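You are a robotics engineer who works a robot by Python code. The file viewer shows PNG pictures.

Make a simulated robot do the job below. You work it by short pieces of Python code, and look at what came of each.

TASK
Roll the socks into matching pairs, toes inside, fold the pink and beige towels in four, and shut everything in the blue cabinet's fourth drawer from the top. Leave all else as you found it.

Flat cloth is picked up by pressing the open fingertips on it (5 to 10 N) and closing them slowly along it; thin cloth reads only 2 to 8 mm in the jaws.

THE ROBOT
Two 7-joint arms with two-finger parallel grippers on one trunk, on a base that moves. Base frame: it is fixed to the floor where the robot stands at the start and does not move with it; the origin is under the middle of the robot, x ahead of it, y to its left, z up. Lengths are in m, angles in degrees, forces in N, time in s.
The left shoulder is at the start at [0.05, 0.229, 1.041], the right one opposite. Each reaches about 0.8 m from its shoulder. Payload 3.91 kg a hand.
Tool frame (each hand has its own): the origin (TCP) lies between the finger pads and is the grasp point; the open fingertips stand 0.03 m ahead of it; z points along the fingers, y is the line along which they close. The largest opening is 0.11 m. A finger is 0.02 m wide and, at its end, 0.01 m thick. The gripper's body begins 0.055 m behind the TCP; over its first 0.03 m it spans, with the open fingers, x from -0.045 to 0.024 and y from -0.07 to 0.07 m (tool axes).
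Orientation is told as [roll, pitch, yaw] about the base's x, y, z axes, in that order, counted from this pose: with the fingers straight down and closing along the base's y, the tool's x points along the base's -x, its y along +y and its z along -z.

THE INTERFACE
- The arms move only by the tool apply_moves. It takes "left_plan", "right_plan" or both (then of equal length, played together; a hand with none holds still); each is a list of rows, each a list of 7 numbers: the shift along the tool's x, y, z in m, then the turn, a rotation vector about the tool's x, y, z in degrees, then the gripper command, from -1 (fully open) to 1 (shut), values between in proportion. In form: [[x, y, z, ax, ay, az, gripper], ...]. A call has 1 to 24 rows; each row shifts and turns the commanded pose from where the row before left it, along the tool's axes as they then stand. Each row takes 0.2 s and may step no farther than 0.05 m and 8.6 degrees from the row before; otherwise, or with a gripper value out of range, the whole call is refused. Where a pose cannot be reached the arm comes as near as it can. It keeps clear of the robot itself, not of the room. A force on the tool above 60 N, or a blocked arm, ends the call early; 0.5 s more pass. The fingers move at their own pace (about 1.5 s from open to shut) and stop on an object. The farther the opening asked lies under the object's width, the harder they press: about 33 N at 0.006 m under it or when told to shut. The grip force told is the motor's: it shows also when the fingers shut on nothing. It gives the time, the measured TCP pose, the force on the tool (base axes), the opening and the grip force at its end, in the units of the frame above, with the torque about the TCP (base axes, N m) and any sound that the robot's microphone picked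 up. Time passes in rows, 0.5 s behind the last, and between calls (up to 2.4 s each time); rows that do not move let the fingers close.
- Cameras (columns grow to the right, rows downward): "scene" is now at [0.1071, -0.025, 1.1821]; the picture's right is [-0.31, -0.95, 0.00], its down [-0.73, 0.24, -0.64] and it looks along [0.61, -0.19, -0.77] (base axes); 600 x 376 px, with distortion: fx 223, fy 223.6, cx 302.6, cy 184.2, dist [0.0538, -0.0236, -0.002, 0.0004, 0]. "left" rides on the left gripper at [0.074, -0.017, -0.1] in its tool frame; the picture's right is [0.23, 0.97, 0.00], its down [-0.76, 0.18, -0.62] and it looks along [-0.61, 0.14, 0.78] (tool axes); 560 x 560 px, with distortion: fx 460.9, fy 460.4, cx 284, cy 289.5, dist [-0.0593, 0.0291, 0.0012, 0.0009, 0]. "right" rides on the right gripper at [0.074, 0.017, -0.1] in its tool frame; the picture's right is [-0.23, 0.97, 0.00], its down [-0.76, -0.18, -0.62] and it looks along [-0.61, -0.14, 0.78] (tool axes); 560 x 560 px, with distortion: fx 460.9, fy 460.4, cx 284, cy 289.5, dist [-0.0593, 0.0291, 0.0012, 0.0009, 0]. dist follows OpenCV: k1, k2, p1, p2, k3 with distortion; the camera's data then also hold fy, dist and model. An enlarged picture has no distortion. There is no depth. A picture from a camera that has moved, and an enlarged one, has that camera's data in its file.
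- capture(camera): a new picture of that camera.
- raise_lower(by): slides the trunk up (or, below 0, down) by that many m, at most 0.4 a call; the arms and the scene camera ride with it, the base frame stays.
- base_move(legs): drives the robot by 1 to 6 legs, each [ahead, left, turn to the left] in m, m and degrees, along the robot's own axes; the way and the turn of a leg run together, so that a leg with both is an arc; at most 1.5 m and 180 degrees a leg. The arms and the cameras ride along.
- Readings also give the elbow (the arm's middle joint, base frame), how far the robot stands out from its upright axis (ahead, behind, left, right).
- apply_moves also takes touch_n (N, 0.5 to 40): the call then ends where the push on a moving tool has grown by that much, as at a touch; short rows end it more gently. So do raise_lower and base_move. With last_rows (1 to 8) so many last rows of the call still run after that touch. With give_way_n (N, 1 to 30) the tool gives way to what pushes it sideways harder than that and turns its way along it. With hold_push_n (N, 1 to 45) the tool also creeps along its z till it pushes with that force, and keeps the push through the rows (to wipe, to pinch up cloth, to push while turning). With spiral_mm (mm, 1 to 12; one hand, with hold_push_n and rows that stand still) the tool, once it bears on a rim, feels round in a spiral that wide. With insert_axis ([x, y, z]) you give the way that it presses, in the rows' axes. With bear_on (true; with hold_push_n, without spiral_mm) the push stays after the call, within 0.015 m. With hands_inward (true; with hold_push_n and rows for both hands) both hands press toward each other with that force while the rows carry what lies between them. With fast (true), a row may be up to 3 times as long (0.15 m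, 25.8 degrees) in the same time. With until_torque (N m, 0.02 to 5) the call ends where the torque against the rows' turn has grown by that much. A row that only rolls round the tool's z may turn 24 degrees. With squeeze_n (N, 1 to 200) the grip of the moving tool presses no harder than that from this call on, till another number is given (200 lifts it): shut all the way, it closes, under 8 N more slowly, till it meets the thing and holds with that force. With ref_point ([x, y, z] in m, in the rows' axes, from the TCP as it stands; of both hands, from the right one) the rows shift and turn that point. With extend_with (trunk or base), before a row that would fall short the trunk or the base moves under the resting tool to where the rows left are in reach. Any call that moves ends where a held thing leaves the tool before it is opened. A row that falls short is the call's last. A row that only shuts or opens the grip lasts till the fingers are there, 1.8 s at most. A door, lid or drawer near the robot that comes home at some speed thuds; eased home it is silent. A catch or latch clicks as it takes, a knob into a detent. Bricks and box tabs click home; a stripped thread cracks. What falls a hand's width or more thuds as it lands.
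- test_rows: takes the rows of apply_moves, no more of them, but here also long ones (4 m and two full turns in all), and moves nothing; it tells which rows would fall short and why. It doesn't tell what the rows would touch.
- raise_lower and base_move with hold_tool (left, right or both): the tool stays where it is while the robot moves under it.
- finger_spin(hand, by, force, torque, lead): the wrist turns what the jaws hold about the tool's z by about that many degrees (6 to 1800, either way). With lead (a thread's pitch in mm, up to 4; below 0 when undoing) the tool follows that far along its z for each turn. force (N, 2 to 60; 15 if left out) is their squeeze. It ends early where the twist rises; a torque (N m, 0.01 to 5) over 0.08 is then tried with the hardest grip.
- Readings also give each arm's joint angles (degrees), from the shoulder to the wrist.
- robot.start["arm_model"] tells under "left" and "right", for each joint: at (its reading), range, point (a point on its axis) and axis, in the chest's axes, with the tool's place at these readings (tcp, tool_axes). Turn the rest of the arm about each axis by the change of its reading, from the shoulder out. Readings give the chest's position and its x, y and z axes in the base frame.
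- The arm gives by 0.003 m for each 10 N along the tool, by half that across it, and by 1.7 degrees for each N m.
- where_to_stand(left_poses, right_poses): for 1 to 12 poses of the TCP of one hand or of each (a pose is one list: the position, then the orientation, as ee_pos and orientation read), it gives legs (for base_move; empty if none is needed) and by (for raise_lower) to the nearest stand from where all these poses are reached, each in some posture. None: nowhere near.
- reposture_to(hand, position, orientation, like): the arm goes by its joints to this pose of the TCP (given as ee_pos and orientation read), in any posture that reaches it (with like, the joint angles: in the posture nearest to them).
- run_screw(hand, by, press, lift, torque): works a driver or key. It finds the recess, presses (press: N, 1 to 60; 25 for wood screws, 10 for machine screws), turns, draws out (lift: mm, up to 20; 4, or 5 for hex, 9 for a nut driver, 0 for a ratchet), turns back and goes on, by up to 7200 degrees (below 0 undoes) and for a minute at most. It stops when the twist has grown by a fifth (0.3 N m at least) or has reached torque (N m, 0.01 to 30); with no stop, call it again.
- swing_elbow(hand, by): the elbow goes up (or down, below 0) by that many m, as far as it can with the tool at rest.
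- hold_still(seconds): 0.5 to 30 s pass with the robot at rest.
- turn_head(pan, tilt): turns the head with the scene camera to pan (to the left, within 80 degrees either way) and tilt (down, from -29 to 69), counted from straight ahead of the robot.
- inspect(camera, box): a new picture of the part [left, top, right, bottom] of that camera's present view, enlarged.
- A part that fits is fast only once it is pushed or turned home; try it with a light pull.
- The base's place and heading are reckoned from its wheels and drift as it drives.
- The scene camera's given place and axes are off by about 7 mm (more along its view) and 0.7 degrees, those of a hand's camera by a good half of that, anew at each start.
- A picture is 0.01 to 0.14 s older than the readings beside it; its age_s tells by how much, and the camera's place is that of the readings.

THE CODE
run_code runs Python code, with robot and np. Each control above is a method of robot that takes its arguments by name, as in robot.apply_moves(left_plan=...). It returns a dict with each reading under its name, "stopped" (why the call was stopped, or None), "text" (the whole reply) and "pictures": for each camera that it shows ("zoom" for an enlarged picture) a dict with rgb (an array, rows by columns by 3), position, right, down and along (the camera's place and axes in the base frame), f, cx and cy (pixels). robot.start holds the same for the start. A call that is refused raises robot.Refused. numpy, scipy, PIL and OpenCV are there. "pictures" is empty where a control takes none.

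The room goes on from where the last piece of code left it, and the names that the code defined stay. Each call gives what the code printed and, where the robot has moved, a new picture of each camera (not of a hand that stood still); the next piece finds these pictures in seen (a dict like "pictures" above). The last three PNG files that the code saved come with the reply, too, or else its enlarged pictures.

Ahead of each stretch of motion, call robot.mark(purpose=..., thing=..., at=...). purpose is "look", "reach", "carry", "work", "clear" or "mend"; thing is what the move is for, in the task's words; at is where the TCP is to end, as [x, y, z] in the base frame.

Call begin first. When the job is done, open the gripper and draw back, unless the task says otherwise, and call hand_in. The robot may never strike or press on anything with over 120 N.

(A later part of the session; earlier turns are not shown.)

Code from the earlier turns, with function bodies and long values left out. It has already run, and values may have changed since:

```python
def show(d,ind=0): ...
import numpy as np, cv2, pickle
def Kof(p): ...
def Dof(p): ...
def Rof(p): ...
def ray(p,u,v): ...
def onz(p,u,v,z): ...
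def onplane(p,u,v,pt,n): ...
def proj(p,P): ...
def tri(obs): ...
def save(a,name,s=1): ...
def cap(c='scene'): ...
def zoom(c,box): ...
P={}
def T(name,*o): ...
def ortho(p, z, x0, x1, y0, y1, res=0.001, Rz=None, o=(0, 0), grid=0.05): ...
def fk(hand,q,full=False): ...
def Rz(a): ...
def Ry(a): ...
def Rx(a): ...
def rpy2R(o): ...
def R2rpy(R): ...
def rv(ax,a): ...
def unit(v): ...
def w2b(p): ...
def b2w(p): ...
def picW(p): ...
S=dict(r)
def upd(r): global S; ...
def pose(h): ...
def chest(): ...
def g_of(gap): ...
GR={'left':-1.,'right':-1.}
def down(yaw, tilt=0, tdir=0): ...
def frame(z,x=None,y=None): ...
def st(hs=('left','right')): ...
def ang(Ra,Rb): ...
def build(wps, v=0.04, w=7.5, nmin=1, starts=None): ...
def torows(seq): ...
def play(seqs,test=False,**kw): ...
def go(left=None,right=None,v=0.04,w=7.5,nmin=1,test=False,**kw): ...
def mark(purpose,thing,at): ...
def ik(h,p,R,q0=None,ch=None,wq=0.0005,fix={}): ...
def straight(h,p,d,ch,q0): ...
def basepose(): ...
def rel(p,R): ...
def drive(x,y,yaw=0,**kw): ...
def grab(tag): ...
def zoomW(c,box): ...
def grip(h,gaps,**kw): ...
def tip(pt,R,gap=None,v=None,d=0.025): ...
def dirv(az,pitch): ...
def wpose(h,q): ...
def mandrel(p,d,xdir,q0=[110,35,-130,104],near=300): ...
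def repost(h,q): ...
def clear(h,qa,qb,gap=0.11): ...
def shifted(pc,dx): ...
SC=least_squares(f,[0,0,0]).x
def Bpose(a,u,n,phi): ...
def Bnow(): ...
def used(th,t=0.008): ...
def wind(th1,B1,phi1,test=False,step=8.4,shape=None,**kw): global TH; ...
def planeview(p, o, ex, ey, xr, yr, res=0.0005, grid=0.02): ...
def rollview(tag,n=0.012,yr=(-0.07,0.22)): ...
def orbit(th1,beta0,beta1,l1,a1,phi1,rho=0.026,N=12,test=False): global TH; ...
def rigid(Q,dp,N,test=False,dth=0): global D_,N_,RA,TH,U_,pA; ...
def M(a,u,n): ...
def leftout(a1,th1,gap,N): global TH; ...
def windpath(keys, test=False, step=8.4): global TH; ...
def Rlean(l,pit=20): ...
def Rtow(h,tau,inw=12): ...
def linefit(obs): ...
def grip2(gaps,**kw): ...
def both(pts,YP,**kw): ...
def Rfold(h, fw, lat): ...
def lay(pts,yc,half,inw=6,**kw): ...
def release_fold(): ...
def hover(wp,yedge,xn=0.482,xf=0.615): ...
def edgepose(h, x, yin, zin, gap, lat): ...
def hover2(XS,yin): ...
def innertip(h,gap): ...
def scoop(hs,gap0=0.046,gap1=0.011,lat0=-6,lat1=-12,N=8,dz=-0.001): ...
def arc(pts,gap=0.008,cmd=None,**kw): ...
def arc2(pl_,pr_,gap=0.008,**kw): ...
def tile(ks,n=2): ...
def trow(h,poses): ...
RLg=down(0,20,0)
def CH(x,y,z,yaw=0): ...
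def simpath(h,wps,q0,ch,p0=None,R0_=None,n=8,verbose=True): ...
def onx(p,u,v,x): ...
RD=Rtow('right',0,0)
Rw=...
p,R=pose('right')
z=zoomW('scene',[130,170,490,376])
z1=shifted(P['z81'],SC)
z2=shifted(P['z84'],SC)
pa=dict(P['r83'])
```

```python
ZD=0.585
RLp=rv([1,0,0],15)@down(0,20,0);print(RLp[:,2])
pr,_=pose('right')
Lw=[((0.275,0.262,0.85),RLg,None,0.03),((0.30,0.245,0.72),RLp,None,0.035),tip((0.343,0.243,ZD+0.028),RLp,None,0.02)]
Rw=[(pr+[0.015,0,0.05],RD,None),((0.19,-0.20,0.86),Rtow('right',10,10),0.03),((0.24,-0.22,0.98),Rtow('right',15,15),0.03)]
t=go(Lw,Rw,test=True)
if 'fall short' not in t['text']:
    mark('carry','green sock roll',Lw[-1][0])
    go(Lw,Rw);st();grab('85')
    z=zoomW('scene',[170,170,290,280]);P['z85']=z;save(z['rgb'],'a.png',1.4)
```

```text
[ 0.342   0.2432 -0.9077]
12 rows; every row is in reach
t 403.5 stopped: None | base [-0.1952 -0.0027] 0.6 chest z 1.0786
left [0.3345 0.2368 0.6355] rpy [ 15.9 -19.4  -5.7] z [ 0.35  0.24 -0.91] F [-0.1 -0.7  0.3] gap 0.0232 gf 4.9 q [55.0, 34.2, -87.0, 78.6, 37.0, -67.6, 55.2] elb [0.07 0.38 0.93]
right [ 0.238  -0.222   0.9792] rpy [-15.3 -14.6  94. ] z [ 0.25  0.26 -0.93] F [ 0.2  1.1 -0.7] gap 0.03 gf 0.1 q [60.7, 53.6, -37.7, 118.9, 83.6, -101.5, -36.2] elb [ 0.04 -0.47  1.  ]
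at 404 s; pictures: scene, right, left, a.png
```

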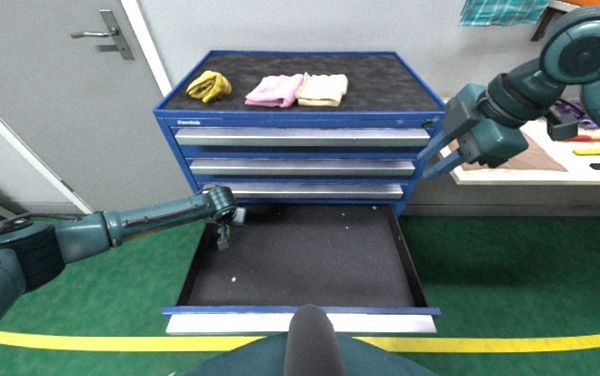

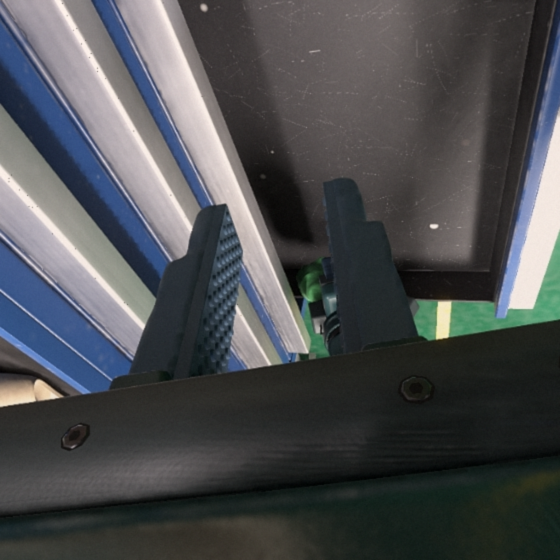

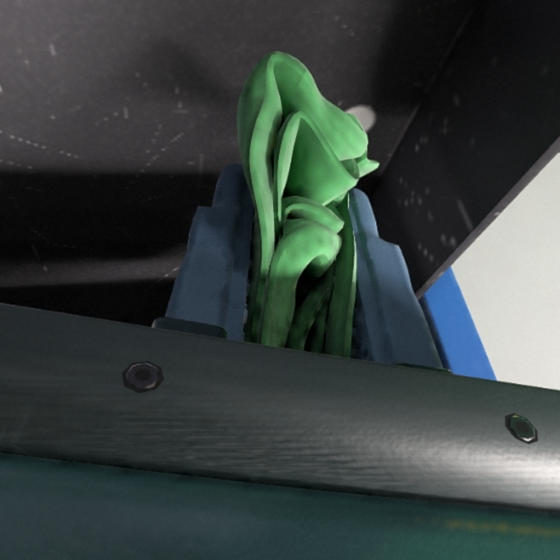

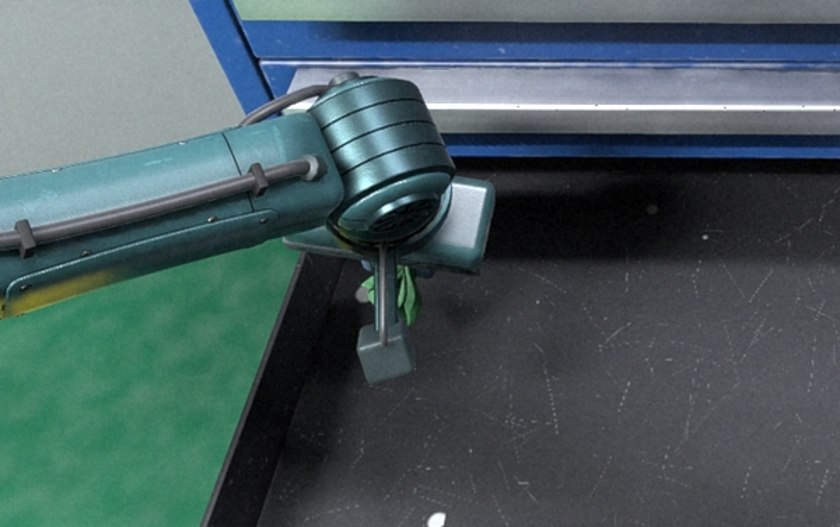

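```python
T('spot1',(P['l85'],362,119),(shifted(P['z84'],SC),265/1.8,215/1.8))
T('spot2',(P['r85'],434,226),(shifted(P['z84'],SC),310/1.8,361/1.8))
p,R=pose('left')
go([(p+[0,0,-0.035],R,None,0.004)],touch_n=2.0);st(['left']);grab('86')
```

```text
spot1 [0.3733 0.3018 0.5254] [0.004 0.004]
spot2 [0.1882 0.1932 0.577 ] [0.0011 0.0011]
STOPPED stopped in row 9 (left hand): the force on the tool changed by as much as was asked; the commanded pose now lies on the row's line, as far along as the tool got
t 409.1 stopped: stopped in row 9 (left hand): the force on the tool changed by as much as was asked; the commanded pose now lies on the row's line, as far along as the tool got | base [-0.1952 -0.0027] 0.6 chest z 1.0785
left [0.3346 0.2364 0.6032] rpy [ 15.9 -19.4  -5.7] z [ 0.35  0.24 -0.91] F [ 0.  -0.2  0.9] gap 0.0232 gf 5.0 q [52.3, 31.4, -87.2, 72.4, 35.2, -63.5, 55.0] elb [0.07 0.37 0.91]
at 410 s; pictures: scene, left
```

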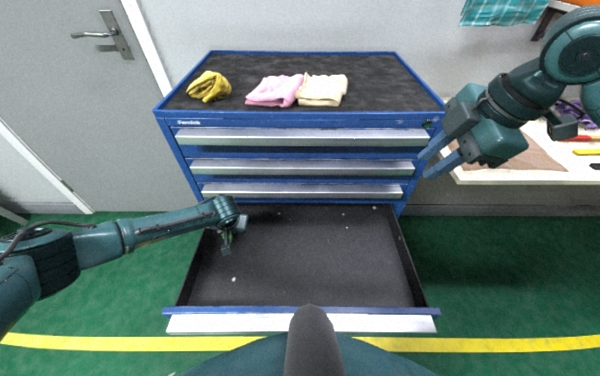

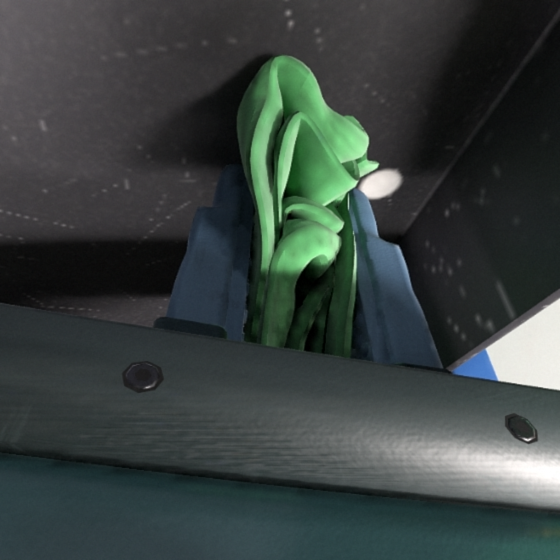

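```python
ZD=0.574
def lowpt(p,R,gap):
    return min((p+R@np.array([a,s*(gap/2+t),0.03]))[2] for a in(0.01,-0.01) for s in(1,-1) for t in(0,0.008))
def release_roll(gap0,lean0,lean1,fw,gap1=0.10,N=10,rise=0.003):
    p,R=pose('left');z0=lowpt(p,R,gap0)+rise;t0=p+R@np.array([0,gap0/2,0.03]);s=[(p,R,GR['left'])]
    for i in range(1,N+1):
        f=i/N;gp=gap0+(gap1-gap0)*f;Ri=rv([1,0,0],lean0+(lean1-lean0)*f)@down(0,fw,0)
        e=t0+[0,0.004*f,0]-Ri@np.array([0,gp/2,0.03]);e[2]+=z0-lowpt(e,Ri,gp);s.append((e,Ri,g_of(gp+0.004)))
    return play({'left':s})
release_roll(0.0232,15,4,20);st(['left']);grab('87')
```

```text
t 414.4 stopped: None | base [-0.1952 -0.0027] 0.6 chest z 1.0785
left [0.3348 0.2076 0.6068] rpy [  4.5 -19.8  -1.1] z [ 0.34  0.07 -0.94] F [-0.1 -0.3  0.3] gap 0.1041 gf 0.0 q [50.7, 32.2, -82.9, 73.9, 41.0, -58.0, 53.7] elb [0.06 0.37 0.91]
at 415 s; pictures: scene, left
```

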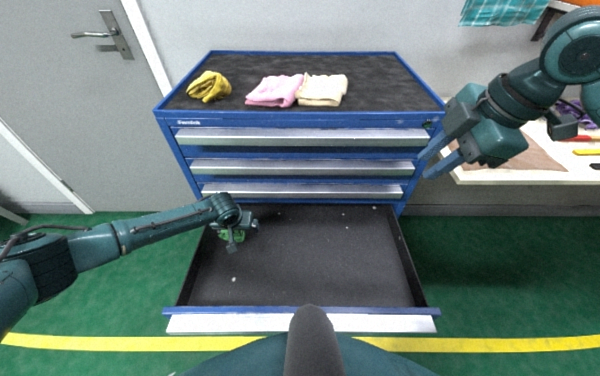

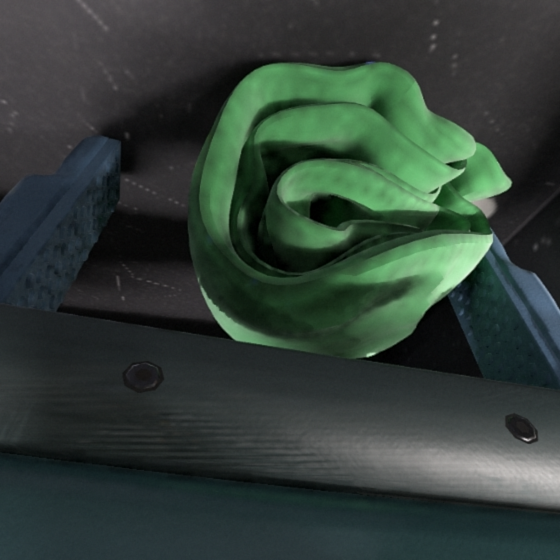

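```python
RLy=down(0,24,0)
p,R=pose('left')
Lw=[(p+[-0.002,0.007,0.006],R,0.11,0.008),(p+[-0.025,0.008,0.07],R,0.11,0.025),((0.275,0.235,0.85),RLg,0.11,0.04),((0.31,0.255,1.04),RLy,0.11,0.04),tip((0.49,0.258,1.04),RLy,0.11,0.035)]
t=go(Lw,test=True)
if 'fall short' not in t['text']:
    mark('reach','yellow sock roll',(0.505,0.258,0.987))
    go(Lw);st(['left']);grab('88')
    z=zoomW('scene',[190,200,290,280]);P['z88']=z;save(z['rgb'],'a.png',1.2)
    a=ortho(P['l88'],0.975,0.42,0.60,0.17,0.35,0.0004,grid=0.02);b_=ortho(P['l75'],0.975,0.42,0.60,0.17,0.35,0.0004,grid=0.02);c=ortho(P['r48'],0.975,0.42,0.60,0.17,0.35,0.0004,grid=0.02)
    save(np.hstack([a,b_,c]),'b.png',1.1)
```

```text
19 rows; every row is in reach
t 418.8 stopped: None | base [-0.1952 -0.0027] 0.6 chest z 1.0791
left [0.4796 0.2588 1.0622] rpy [  0.1 -24.   -0.2] z [ 0.41  0.   -0.91] F [-0.  -0.4  0.6] gap 0.1098 gf 0.0 q [96.5, 24.9, -66.3, 48.4, 67.8, -91.1, 19.2] elb [0.14 0.34 1.12]
at 419 s; pictures: scene, left, a.png, b.png
```

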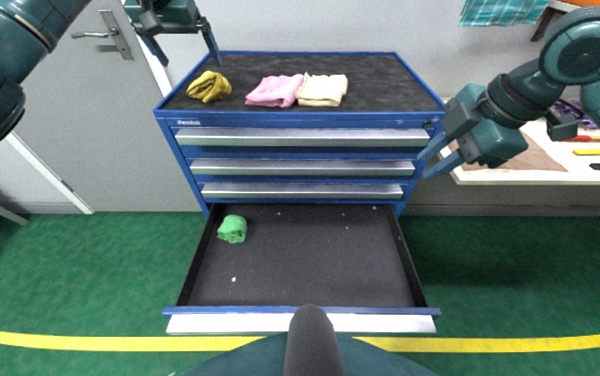

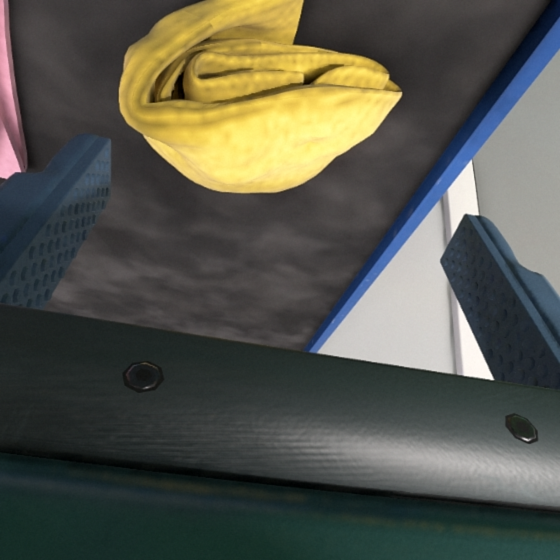

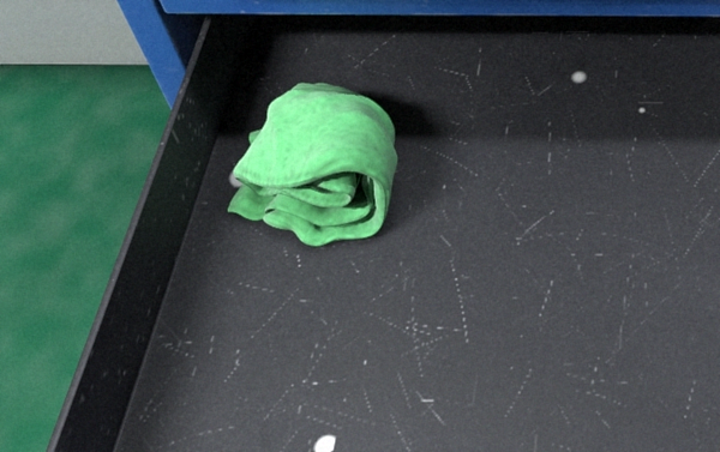

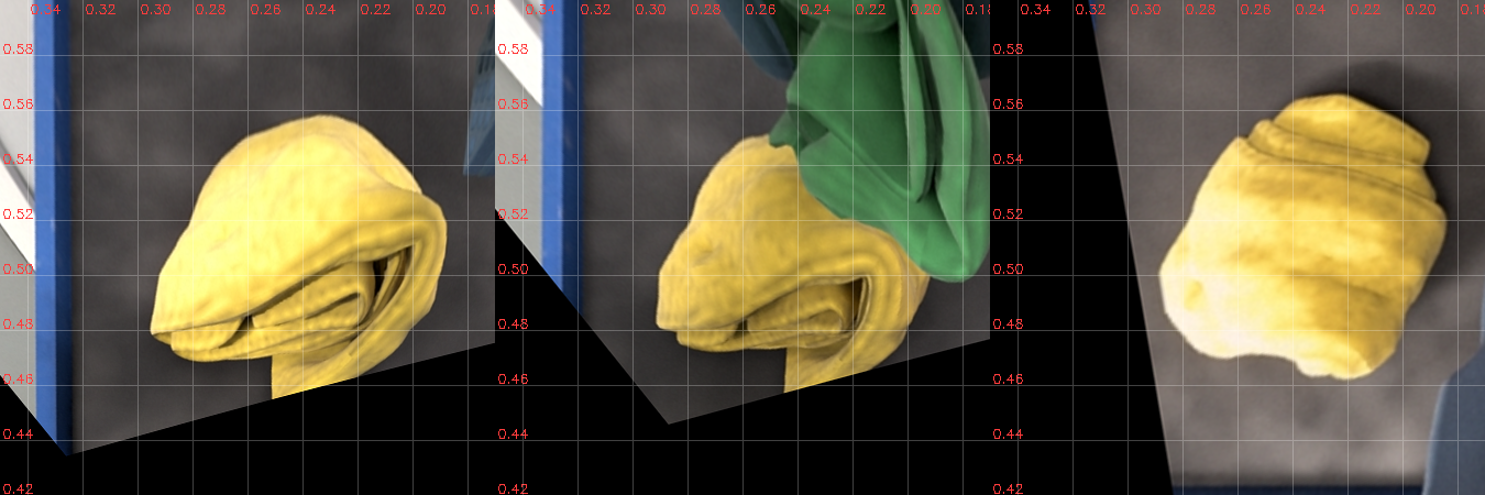

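```python
RLy=down(-12,24,-12)
Lw=[tip((0.503,0.2445,1.01),RLy,0.11,0.02),tip((0.512,0.243,0.985),RLy,0.11,0.014),tip((0.514,0.243,0.972),RLy,0.11,0.008)]
go(Lw)
p,R=pose('left');go([(p+[0,0,-0.014],R,0.11,0.003)],touch_n=2.0);st(['left']);grab('89')
p,R=pose('left');print(lowpt(p,R,0.11))
z=zoomW('scene',[170,50,250,115]);save(z['rgb'],'a.png',1.2)
```

```text
STOPPED stopped in row 5 (left hand): the force on the tool changed by as much as was asked; the commanded pose now lies on the row's line, as far along as the tool got
t 421.8 stopped: stopped in row 5 (left hand): the force on the tool changed by as much as was asked; the commanded pose now lies on the row's line, as far along as the tool got | base [-0.1952 -0.0027] 0.6 chest z 1.079
left [0.5042 0.2447 0.987 ] rpy [ -0.3 -23.9 -11.7] z [ 0.4  -0.09 -0.91] F [ 0.2 -0.2  1.1] gap 0.1098 gf 0.0 q [89.3, 22.0, -64.7, 42.2, 68.8, -82.2, 4.8] elb [0.15 0.33 1.08]
0.9552197604057162
at 422 s; pictures: scene, left, a.png
```

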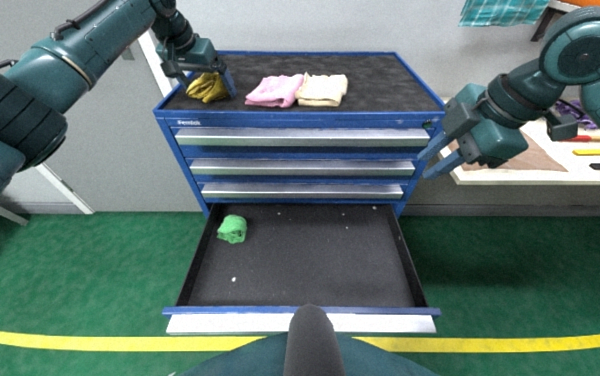

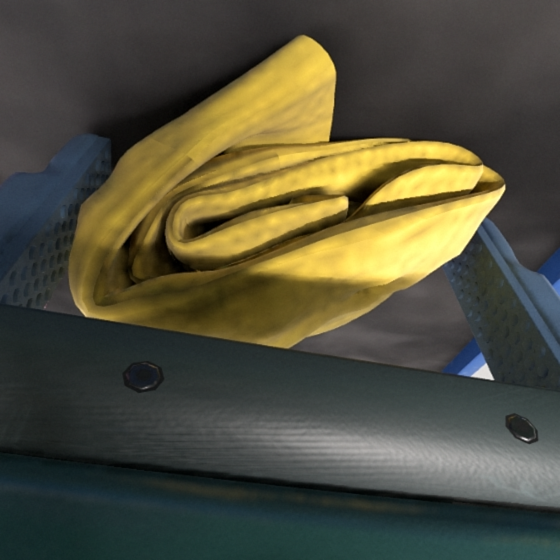

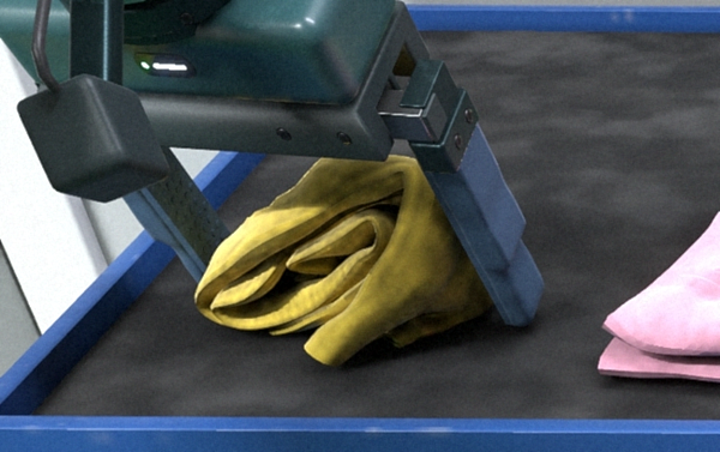

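```python
grip('left',[0.02],squeeze_n=6);st(['left']);grab('90')
z=zoomW('scene',[170,50,250,115]);save(z['rgb'],'a.png',1.2)
```

```text
t 427.3 stopped: None | base [-0.1952 -0.0027] 0.6 chest z 1.0791
left [0.504  0.2444 0.9873] rpy [ -0.3 -23.9 -11.7] z [ 0.4  -0.09 -0.91] F [-0.1 -0.4  0.8] gap 0.0312 gf 0.3 q [89.3, 22.0, -64.7, 42.4, 68.7, -82.3, 4.8] elb [0.15 0.33 1.08]
at 427 s; pictures: scene, left, a.png
```

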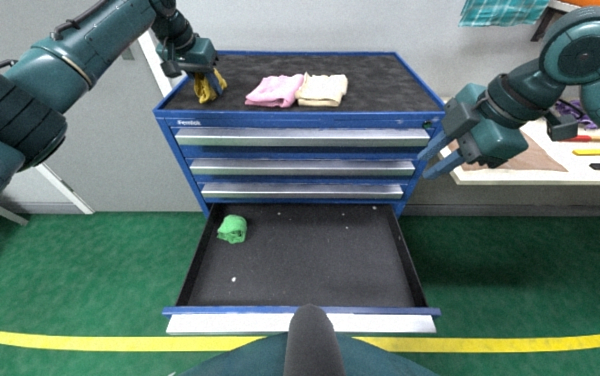

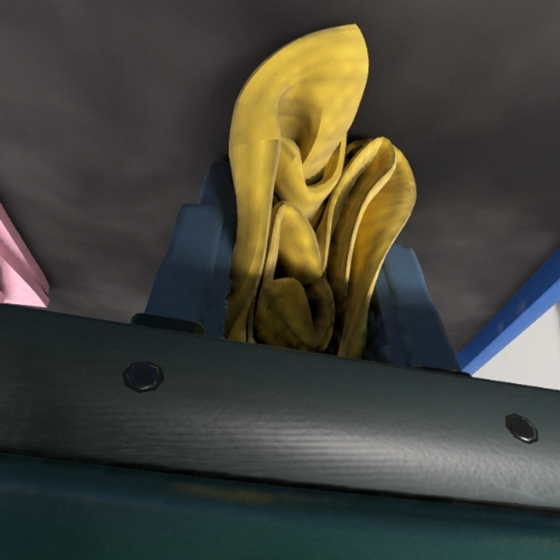

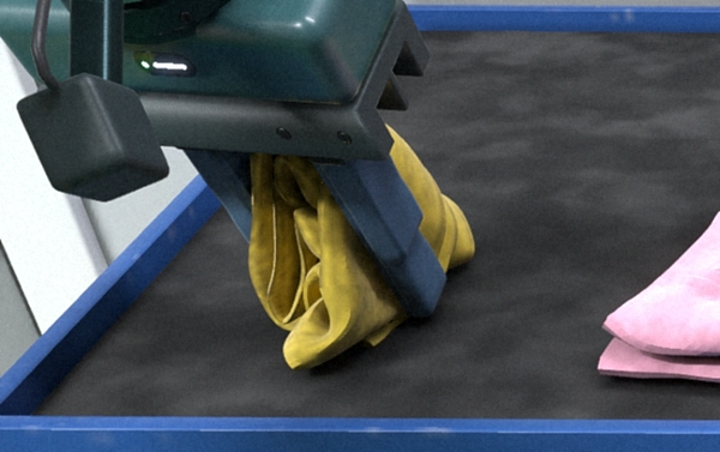

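```python
grip('left',[0.015],squeeze_n=6);st(['left'])
p,R=pose('left')
RLq=rv([1,0,0],6)@down(-6,14,-6)
Lw=[(p+[-0.006,0,0.035],R,None,0.018),(p+[-0.06,0,0.08],R,None,0.03),((0.29,0.243,1.05),down(-8,18,-8),None,0.035)]
mark('carry','yellow sock roll',(0.225,0.24,0.603))
if S['left_gripper_force']>2: go(Lw);st(['left'])
grab('91')
z=zoomW('scene',[70,50,250,200]);save(z['rgb'],'a.png',1.2)
```

```text
t 428.4 stopped: None | base [-0.1952 -0.0027] 0.6 chest z 1.0791
left [0.5038 0.2451 0.9874] rpy [ -0.3 -23.9 -11.7] z [ 0.4  -0.09 -0.91] F [ 0.  -0.6  0.9] gap 0.0224 gf 3.8 q [89.3, 22.2, -64.6, 42.5, 68.7, -82.3, 4.8] elb [0.15 0.33 1.08]
t 430.9 stopped: None | base [-0.1952 -0.0028] 0.6 chest z 1.0796
left [0.2902 0.2431 1.0494] rpy [ -0.2 -18.2  -8.1] z [ 0.31 -0.05 -0.95] F [-0.1 -0.3  0.3] gap 0.022 gf 3.2 q [89.9, 50.8, -61.6, 103.6, 84.0, -104.1, 41.1] elb [0.06 0.46 1.09]
at 431 s; pictures: scene, left, a.png
```

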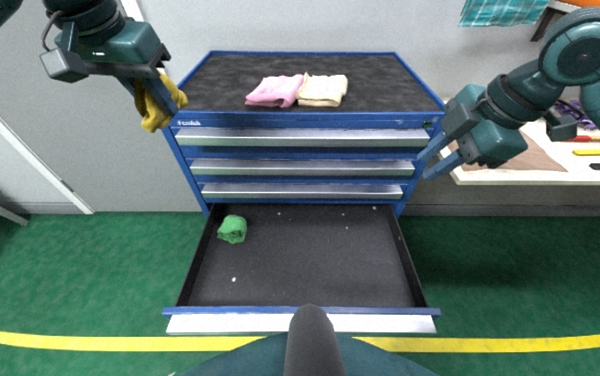

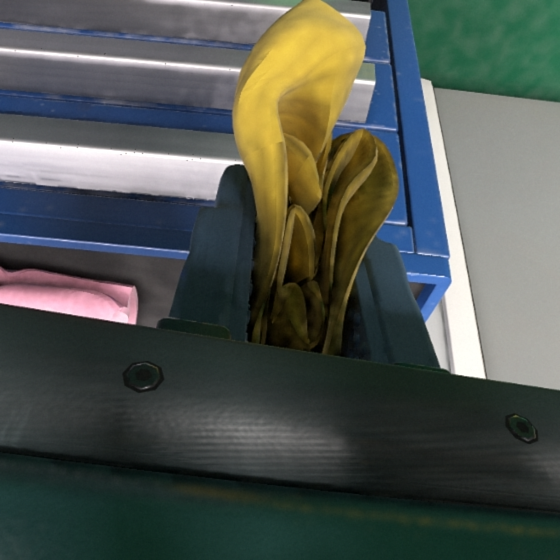

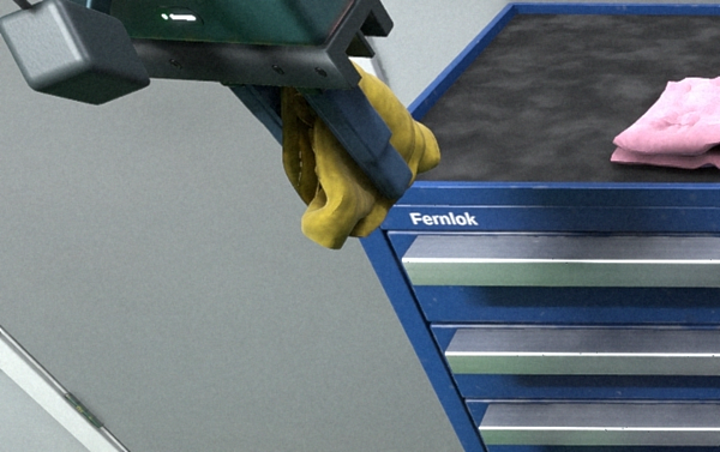

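```python
RLq=rv([1,0,0],6)@down(0,14,0)
Lw=[((0.245,0.25,0.95),down(-4,15,0),None,0.035),((0.228,0.252,0.72),RLq,None,0.04),tip((0.235,0.254,ZD+0.03),RLq,None,0.022),tip((0.236,0.246,ZD+0.012),RLq,None,0.008)]
t=go(Lw,test=True)
if 'fall short' not in t['text']:
    go(Lw);p,R=pose('left');go([(p+[0,-0.004,-0.016],R,None,0.004)],touch_n=2.0);st(['left']);grab('92')
    p,R=pose('left');print(lowpt(p,R,0.022))
```

```text
16 rows; every row is in reach
STOPPED stopped in row 4 (left hand): the force on the tool changed by as much as was asked; the commanded pose now lies on the row's line, as far along as the tool got
t 435.9 stopped: stopped in row 4 (left hand): the force on the tool changed by as much as was asked; the commanded pose now lies on the row's line, as far along as the tool got | base [-0.1952 -0.0027] 0.6 chest z 1.0787
left [0.2299 0.2423 0.6023] rpy [  6.4 -14.   -1.6] z [ 0.24  0.1  -0.96] F [-0.2 -0.4  1.2] gap 0.0205 gf 5.8 q [45.9, 45.8, -86.4, 94.8, 38.3, -63.6, 61.5] elb [0.02 0.43 0.92]
0.5688983193557371
at 436 s; pictures: scene, left
```

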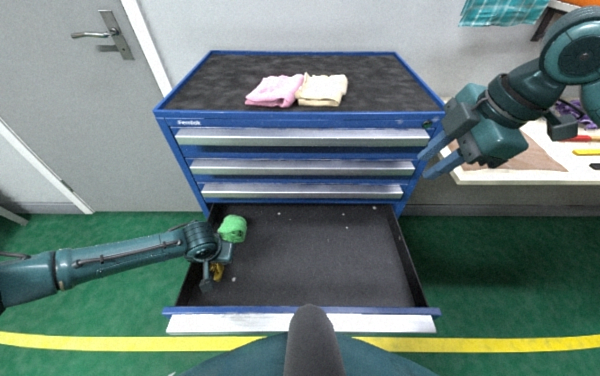

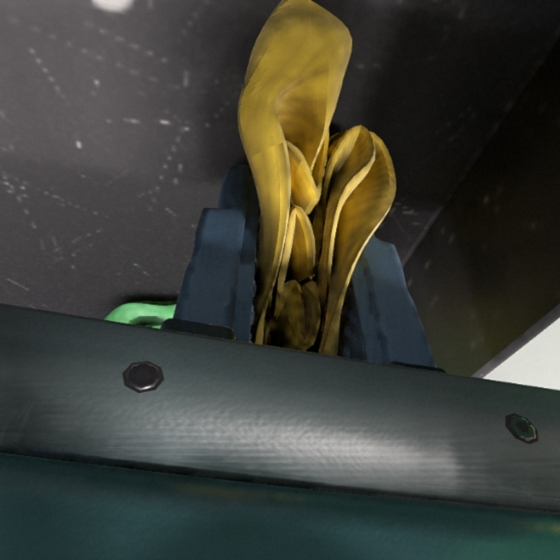

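```python
release_roll(0.0205,6,2,14,gap1=0.092);st(['left']);grab('93')
```

```text
t 438.2 stopped: None | base [-0.1952 -0.0027] 0.6 chest z 1.0787
left [0.2306 0.2131 0.6057] rpy [  2.4 -14.1  -0.6] z [ 0.24  0.04 -0.97] F [-0.1 -0.4  0.4] gap 0.0961 gf 0.1 q [45.2, 43.9, -85.0, 95.4, 39.4, -62.8, 62.5] elb [0.02 0.43 0.91]
at 438 s; pictures: scene, left
```

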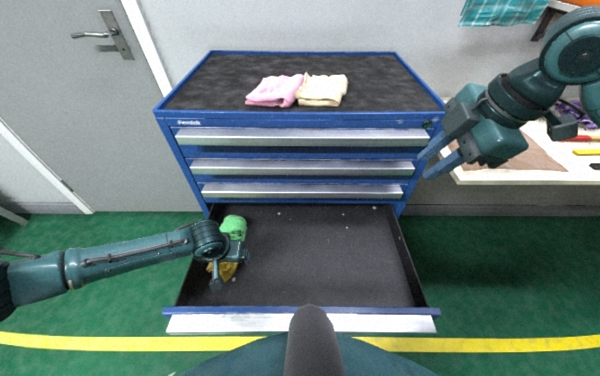

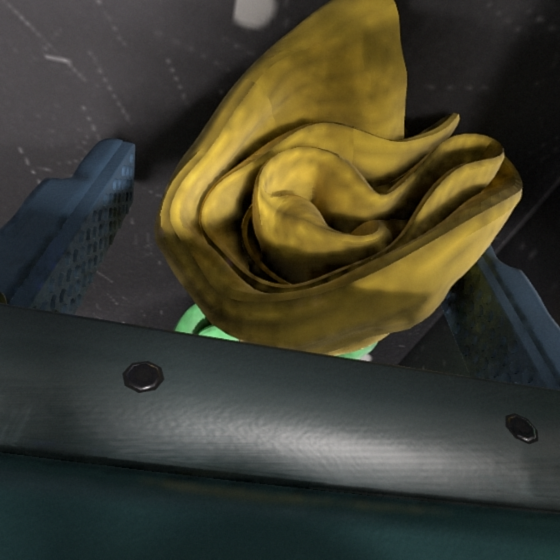

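```python
ks=['l54','l55','l56','l57','r54','r55','r56','r57','l65','l66','l67','l68','r65','r66','r67','r68']
ims=[]
for k in ks:
    im=P[k]['rgb'][:400,80:480].copy();cv2.putText(im,k,(5,390),0,0.8,(255,255,0),2);ims.append(im)
save(np.vstack([np.hstack(ims[i:i+4]) for i in range(0,16,4)]),'a.png',0.9)
z=zoomW('scene',[240,60,355,120]);P['z93']=z;save(z['rgb'],'b.png',2)
a=ortho(P['r71'],0.972,0.40,0.66,-0.14,0.18,0.0005,grid=0.02);b_=ortho(shifted(P['z71'],SC),0.972,0.40,0.66,-0.14,0.18,0.0005,grid=0.02)
save(np.hstack([a,b_]),'c.png',1.2)
```

```text
at 438 s; pictures: a.png, b.png, c.png
```

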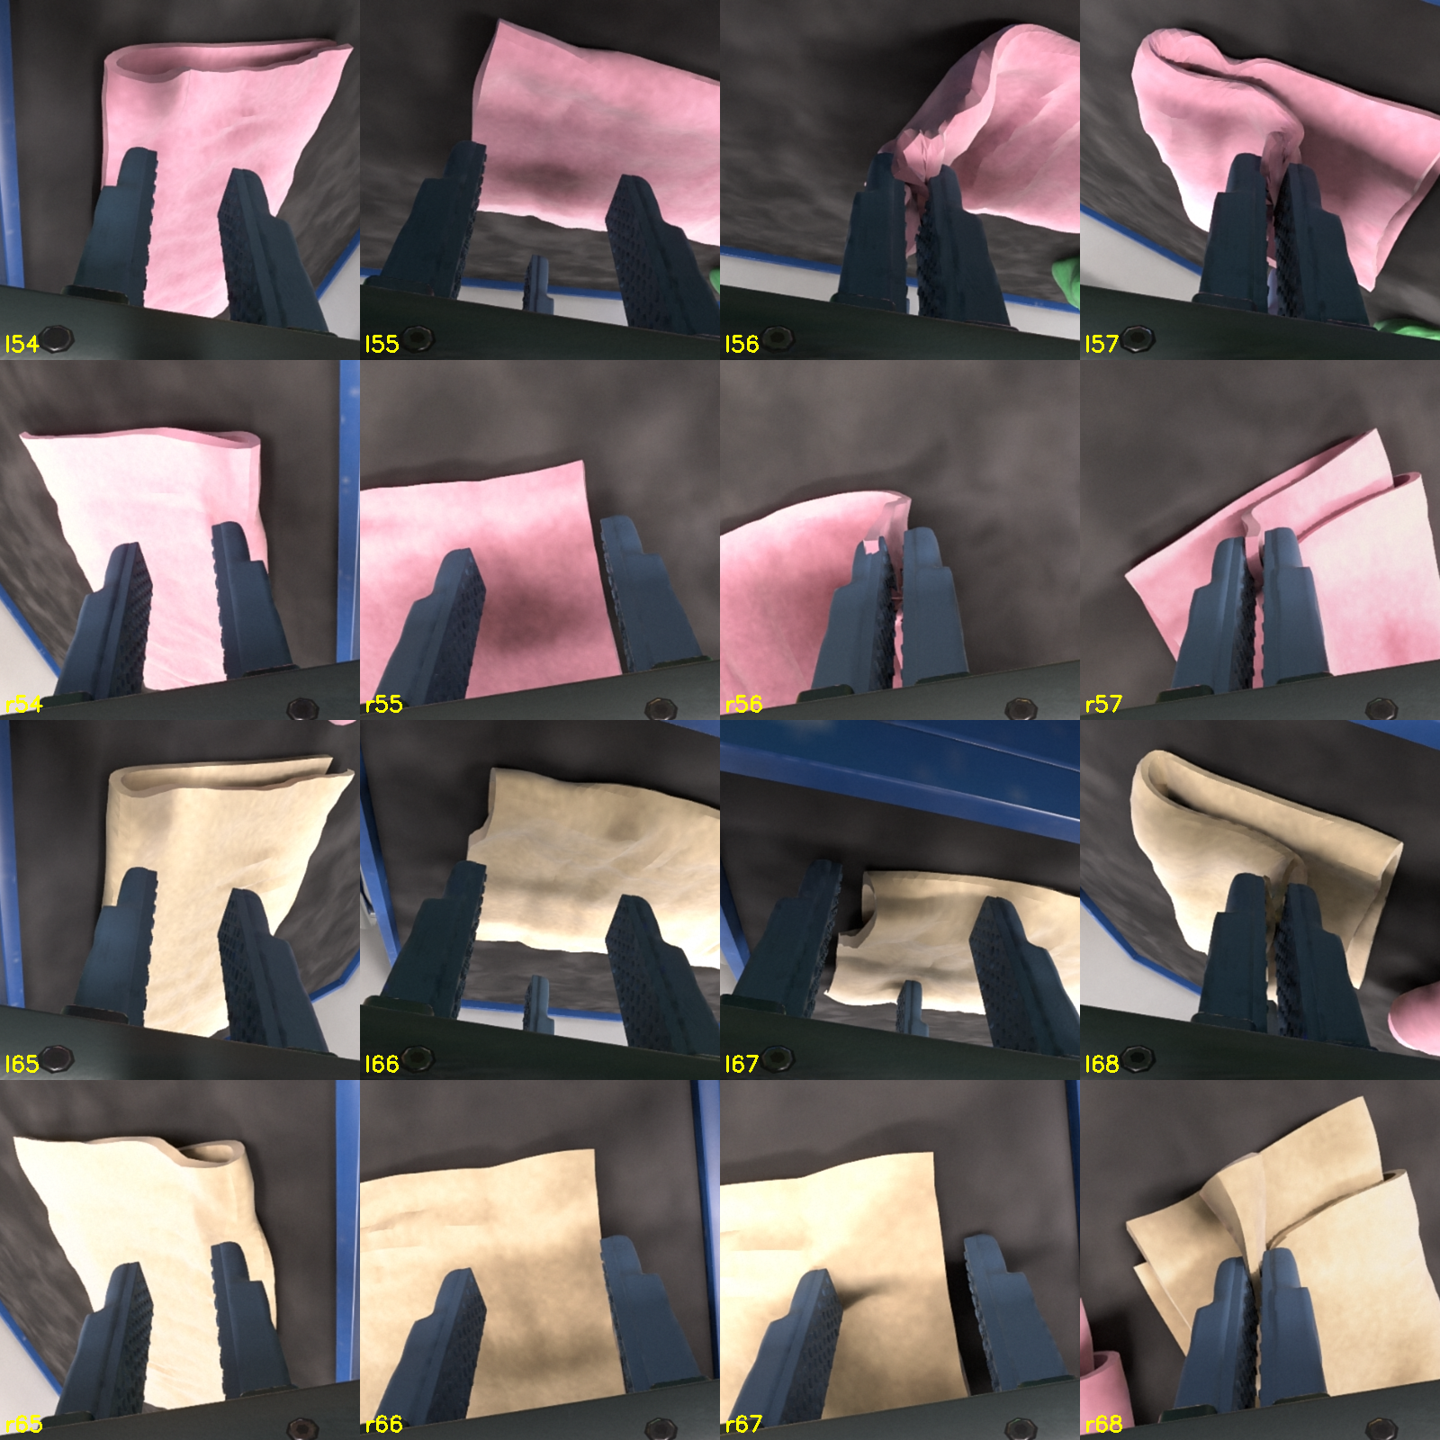

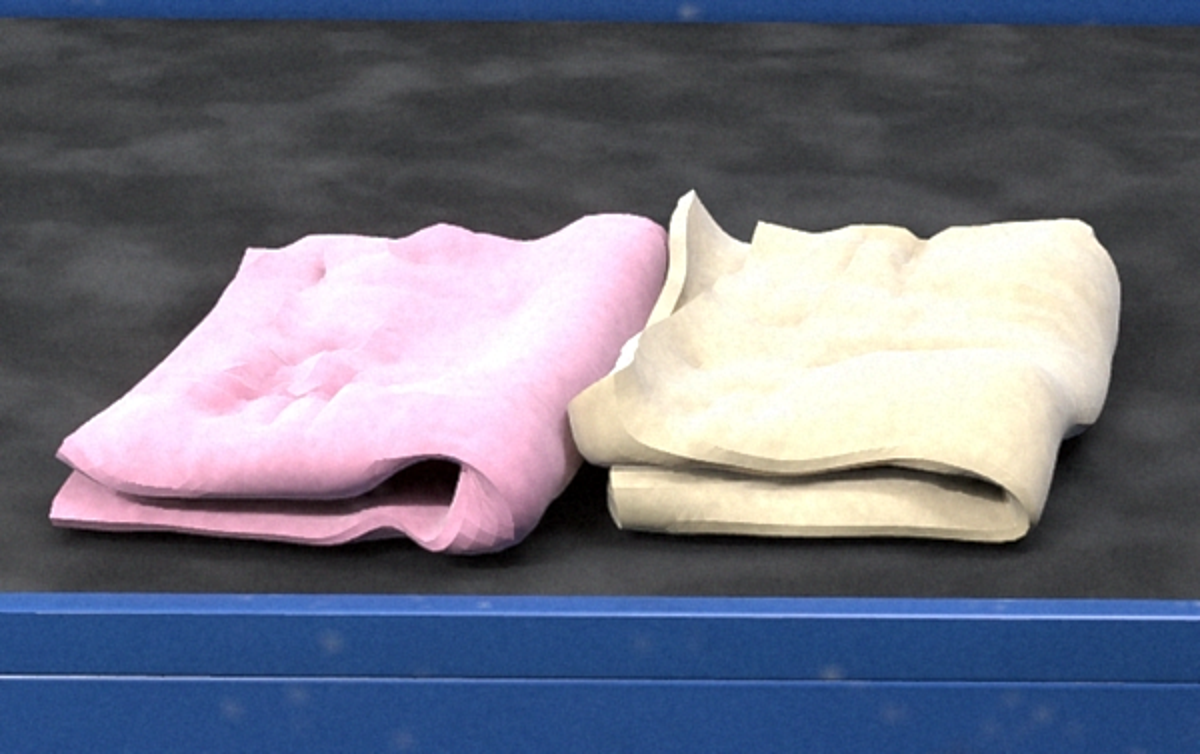

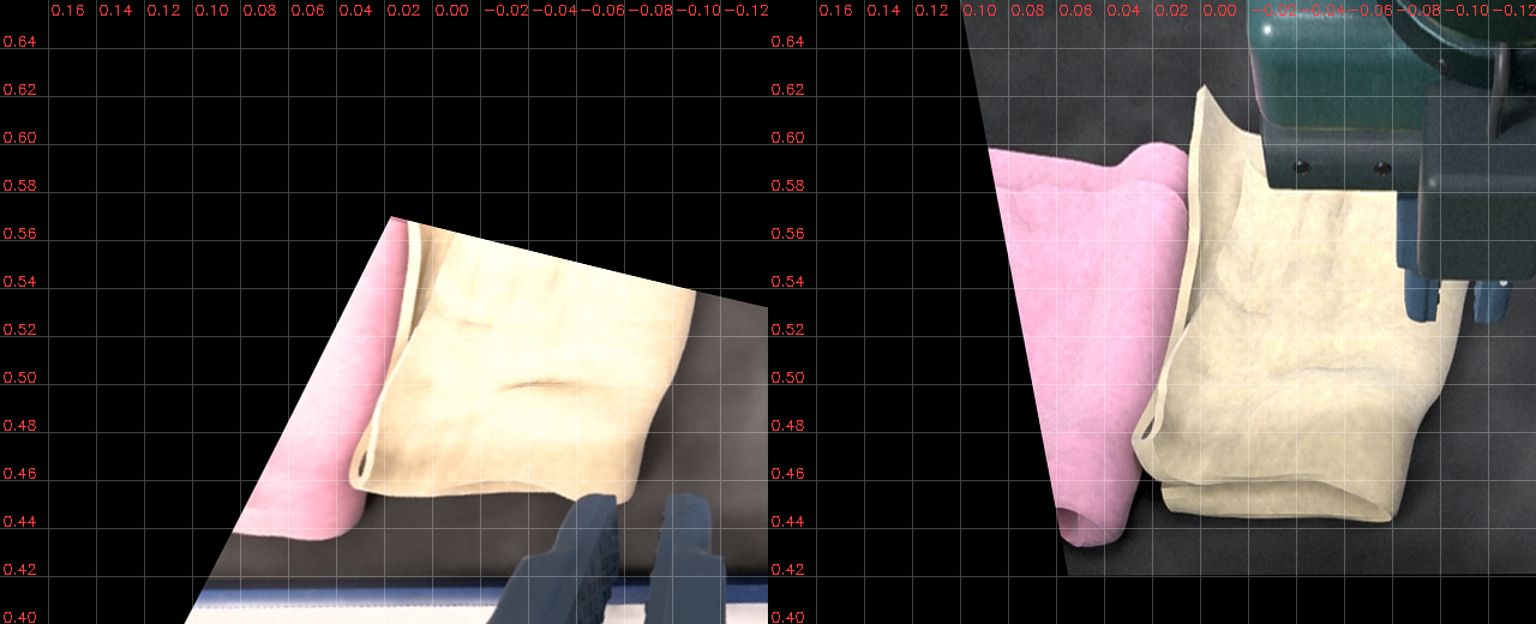

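```python
def Rt(h,yaw,tau,inw):
    # closing axis along azimuth yaw, fingertips leaned by tau toward that azimuth
    return Rz(yaw)@Rtow(h,tau,inw)
def inpose(h,pt,R,gap,d):
    # pose with the pad edge of the finger on side d (unit, horizontal) at pt
    yl=R[:,1]*np.sign(R[:,1]@np.array(d));low=0.01*abs(R[2,0])
    return np.array(pt,float)+[0,0,low]-0.03*R[:,2]-gap/2*yl
for ch_ in(CH(-0.195,-0.003,1.078,0.6),CH(-0.195,-0.003,1.15,0.6),CH(-0.16,-0.003,1.078,0.6)):
  print(ch_[0])
  for h,pt,yw,q0 in(('right',(0.497,-0.026,0.966),-3,S['right_joint angles']),('left',(0.488,0.087,0.966),-12,[89,22,-65,42,69,-82,-70])):
    for inw in(0,8,14):
        R=Rt(h,yw,12,inw);e=inpose(h,pt,R,0.05,dirv(yw,0));q,er,an=ik(h,e,R,q0,ch_);print('  ',h,inw,np.round(e,3),np.round(q),round(er,4),round(an,1))
```

```text
[-0.195 -0.003  1.078]
   right 0 [ 0.466 -0.024  0.99 ] [ 98. -16. -62.   8.  60. -90. -64.] 0.0016 0.4
   right 8 [ 0.466 -0.029  0.991] [ 93.  -6. -59.  26.  63. -91. -58.] 0.0 0.0
   right 14 [ 0.466 -0.032  0.992] [ 90.  -1. -56.  33.  66. -90. -58.] 0.0 0.0
   left 0 [0.458 0.093 0.99 ] [ 93.   5. -69.  39.  71. -94. -71.] 0.0 0.0
   left 8 [0.459 0.097 0.991] [ 92.   7. -65.  38.  75. -93. -74.] 0.0 0.0
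   left 14 [0.46  0.1   0.992] [ 91.   8. -62.  37.  78. -92. -77.] 0.0 0.0
[-0.195 -0.003  1.15 ]
   right 0 [ 0.466 -0.024  0.99 ] [ 88. -10. -64.  21.  58. -87. -57.] 0.0 0.0
   right 8 [ 0.466 -0.029  0.991] [ 84.  -3. -61.  33.  61. -86. -56.] 0.0 0.0
   right 14 [ 0.466 -0.032  0.992] [ 82.   1. -58.  38.  64. -85. -56.] 0.0 0.0
   left 0 [0.458 0.093 0.99 ] [ 85.   7. -71.  44.  69. -88. -69.] 0.0 0.0
   left 8 [0.459 0.097 0.991] [ 84.  10. -67.  43.  73. -87. -73.] 0.0 0.0
   left 14 [0.46  0.1   0.992] [ 83.  11. -63.  42.  77. -86. -76.] 0.0 0.0
[-0.16  -0.003  1.078]
   right 0 [ 0.466 -0.024  0.99 ] [  90.   -2.  -63.   43.   61. -100.  -47.] 0.0 0.0
   right 8 [ 0.466 -0.029  0.991] [ 87.   3. -59.  50.  64. -97. -47.] 0.0 0.0
   right 14 [ 0.466 -0.032  0.992] [ 85.   6. -56.  53.  66. -95. -47.] 0.0 0.0
   left 0 [0.458 0.093 0.99 ] [ 90.  13. -69.  57.  72. -97. -61.] 0.0 0.0
   left 8 [0.459 0.097 0.991] [ 89.  15. -65.  57.  77. -95. -64.] 0.0 0.0
   left 14 [0.46  0.1   0.992] [ 87.  17. -62.  56.  80. -94. -67.] 0.0 0.0
at 438 s; pictures: none, as the robot has not moved
```

```python
ch=chest()
def tp(pt,R,d=0.03): return np.array(pt,float)-R[:,2]*d,R
Rg=Rt('right',-3,12,9);eg=inpose('right',(0.497,-0.026,0.966),Rg,0.05,dirv(-3,0))
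print('right');simpath('right',[(eg+[-0.01,0,0.04],Rg),(eg,Rg),tp((0.475,-0.03,1.04),Rt('right',-3,28,9)),tp((0.43,-0.04,1.14),Rt('right',-3,28,9)),tp((0.31,-0.10,1.13),Rt('right',-20,18,9)),tp((0.26,-0.23,0.90),Rt('right',-80,10,8)),tp((0.26,-0.265,0.75),Rt('right',-90,12,6)),tp((0.26,-0.19,0.66),Rt('right',-90,28,6)),tp((0.26,-0.105,0.595),Rt('right',-90,38,6)),tp((0.26,-0.07,0.60),Rt('right',-90,38,6))],S['right_joint angles'],ch)
Rg2=Rt('left',-12,12,5);eg2=inpose('left',(0.488,0.087,0.966),Rg2,0.05,dirv(-12,0))
print('left');simpath('left',[((0.27,0.26,0.85),Rt('left',45,15,5)),((0.29,0.27,1.02),Rt('left',0,15,8)),(eg2+[-0.01,0,0.04],Rg2),(eg2,Rg2),tp((0.475,0.09,1.04),Rt('left',-10,28,5)),tp((0.43,0.09,1.14),Rt('left',-5,28,5)),tp((0.31,0.12,1.13),Rt('left',20,18,6)),tp((0.26,0.14,0.90),Rt('left',80,10,6)),tp((0.26,0.15,0.75),Rt('left',90,12,6)),tp((0.26,0.08,0.66),Rt('left',90,28,6)),tp((0.26,0.0,0.595),Rt('left',90,32,6)),tp((0.26,-0.03,0.60),Rt('left',90,30,6))],S['left_joint angles'],ch)
p,R=pose('left');pr,Rr=pose('right')
Lw=[(p+[-0.002,0.007,0.006],R,0.105,0.008),(p+[-0.01,0.009,0.085],R,0.105,0.025),((0.26,0.26,0.85),Rt('left',50,5,12),0.05,0.04),((0.30,0.27,1.03),Rt('left',0,15,8),0.05,0.04)]
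Rw=[(pr+[0.003,0.003,0.003],Rr,0.05),((0.28,-0.17,1.02),Rt('right',0,15,12),0.05),((0.38,-0.07,1.06),Rt('right',-2,15,10),0.05),(eg+[-0.008,0,0.042],Rg,0.05,0.025)]
t=go(Lw,Rw,test=True)
if 'fall short' not in t['text']:
    mark('reach','beige towel',eg)
    go(Lw,Rw);st();grab('94')
    z=zoomW('scene',[180,200,300,300]);P['z94']=z;save(z['rgb'],'a.png',1.4)
```

```text
right
   [ 0.456 -0.029  1.031] [ 96.  -5. -57.  29.  65. -95. -57.] err 0.0 0.0 margin 18.0
   [ 0.466 -0.029  0.991] [ 92.  -5. -58.  27.  64. -91. -58.] err 0.0 0.0 margin 18.0
   [ 0.461 -0.034  1.066] [ 93.   5. -59.  53.  58. -90. -47.] err 0.0 0.0 margin 25.0
   [ 0.416 -0.044  1.166] [ 102.    6.  -55.   56.   63. -101.  -45.] err 0.0 0.0 margin 14.0
   [ 0.3   -0.101  1.158] [ 105.   23.  -62.   86.   84. -114.  -10.] err 0.0 0.0 margin 1.0
   [ 0.255 -0.226  0.929] [  78.   48.  -69.  113.   75. -107.   50.] err 0.0 0.0 margin 8.0
   [ 0.257 -0.259  0.779] [ 63.  50. -78. 107.  60. -93.  55.] err 0.0 0.0 margin 22.0
   [ 0.257 -0.176  0.686] [  59.   25.  -90.   88.   45. -100.   66.] err 0.0 0.0 margin 15.0
   [ 0.257 -0.087  0.619] [ 54.  -0. -96.  56.  40. -99.  66.] err 0.0 0.0 margin 16.0
   [ 0.257 -0.052  0.624] [ 54.  -7. -96.  49.  41. -99.  65.] err 0.0 0.0 margin 16.0
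left
   [0.27 0.26 0.85] [ 75.  56. -80. 112.  66. -88.   9.] err 0.0 0.0 margin 27.0
   [0.29 0.27 1.02] [ 90.  58. -68. 102.  91. -96. -47.] err 0.0 0.0 margin 19.0
   [0.449 0.096 1.031] [ 99.   8. -75.  40.  84. -94. -71.] err 0.0 0.0 margin 21.0
   [0.459 0.096 0.991] [ 95.   8. -76.  39.  83. -90. -72.] err 0.0 0.0 margin 25.0
   [0.462 0.095 1.066] [ 99.  16. -74.  57.  78. -83. -62.] err 0.0 0.0 margin 32.0
   [0.416 0.094 1.166] [109.  16. -72.  59.  81. -95. -54.] err 0.0 0.0 margin 20.0
   [0.3   0.12  1.158] [ 110.   26.  -70.   85.   89. -111.  -13.] err 0.0 0.0 margin 4.0
   [0.256 0.135 0.929] [  88.   34.  -81.  106.   81. -104.   59.] err 0.0 0.0 margin 11.0
   [0.257 0.144 0.779] [ 74.  32. -91. 101.  65. -92.  69.] err 0.0 0.0 margin 23.0
   [0.257 0.066 0.686] [  67.    6. -101.   75.   57.  -97.   73.] err 0.0 0.0 margin 18.0
   [ 0.257 -0.016  0.62 ] [  58.  -19. -106.   36.   54.  -89.   65.] err 0.0 0.0 margin 4.0
   [ 0.257 -0.045  0.626] [ 53. -22. -90.  31.  38. -91.  61.] err 0.0024 0.6 margin 1.0
17 rows; every row is in reach
t 442.1 stopped: None | base [-0.1952 -0.0027] 0.6 chest z 1.0788
left [0.3007 0.272  1.029 ] rpy [ 14.8  -8.  -92.1] z [ 0.25 -0.14 -0.96] F [-0.2 -0.2  0.2] gap 0.0578 gf 0.0 q [90.5, 55.8, -66.3, 98.5, 90.3, -97.4, -49.1] elb [0.04 0.47 1.09]
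right [ 0.4586 -0.0291  1.0334] rpy [-12.2  -8.9  88.8] z [ 0.21  0.15 -0.97] F [-0.2  0.6 -0.6] gap 0.0502 gf 0.0 q [98.6, -4.7, -66.9, 26.2, 74.4, -92.3, -57.0] elb [ 0.16 -0.19  1.13]
at 442 s; pictures: scene, right, left, a.png
```

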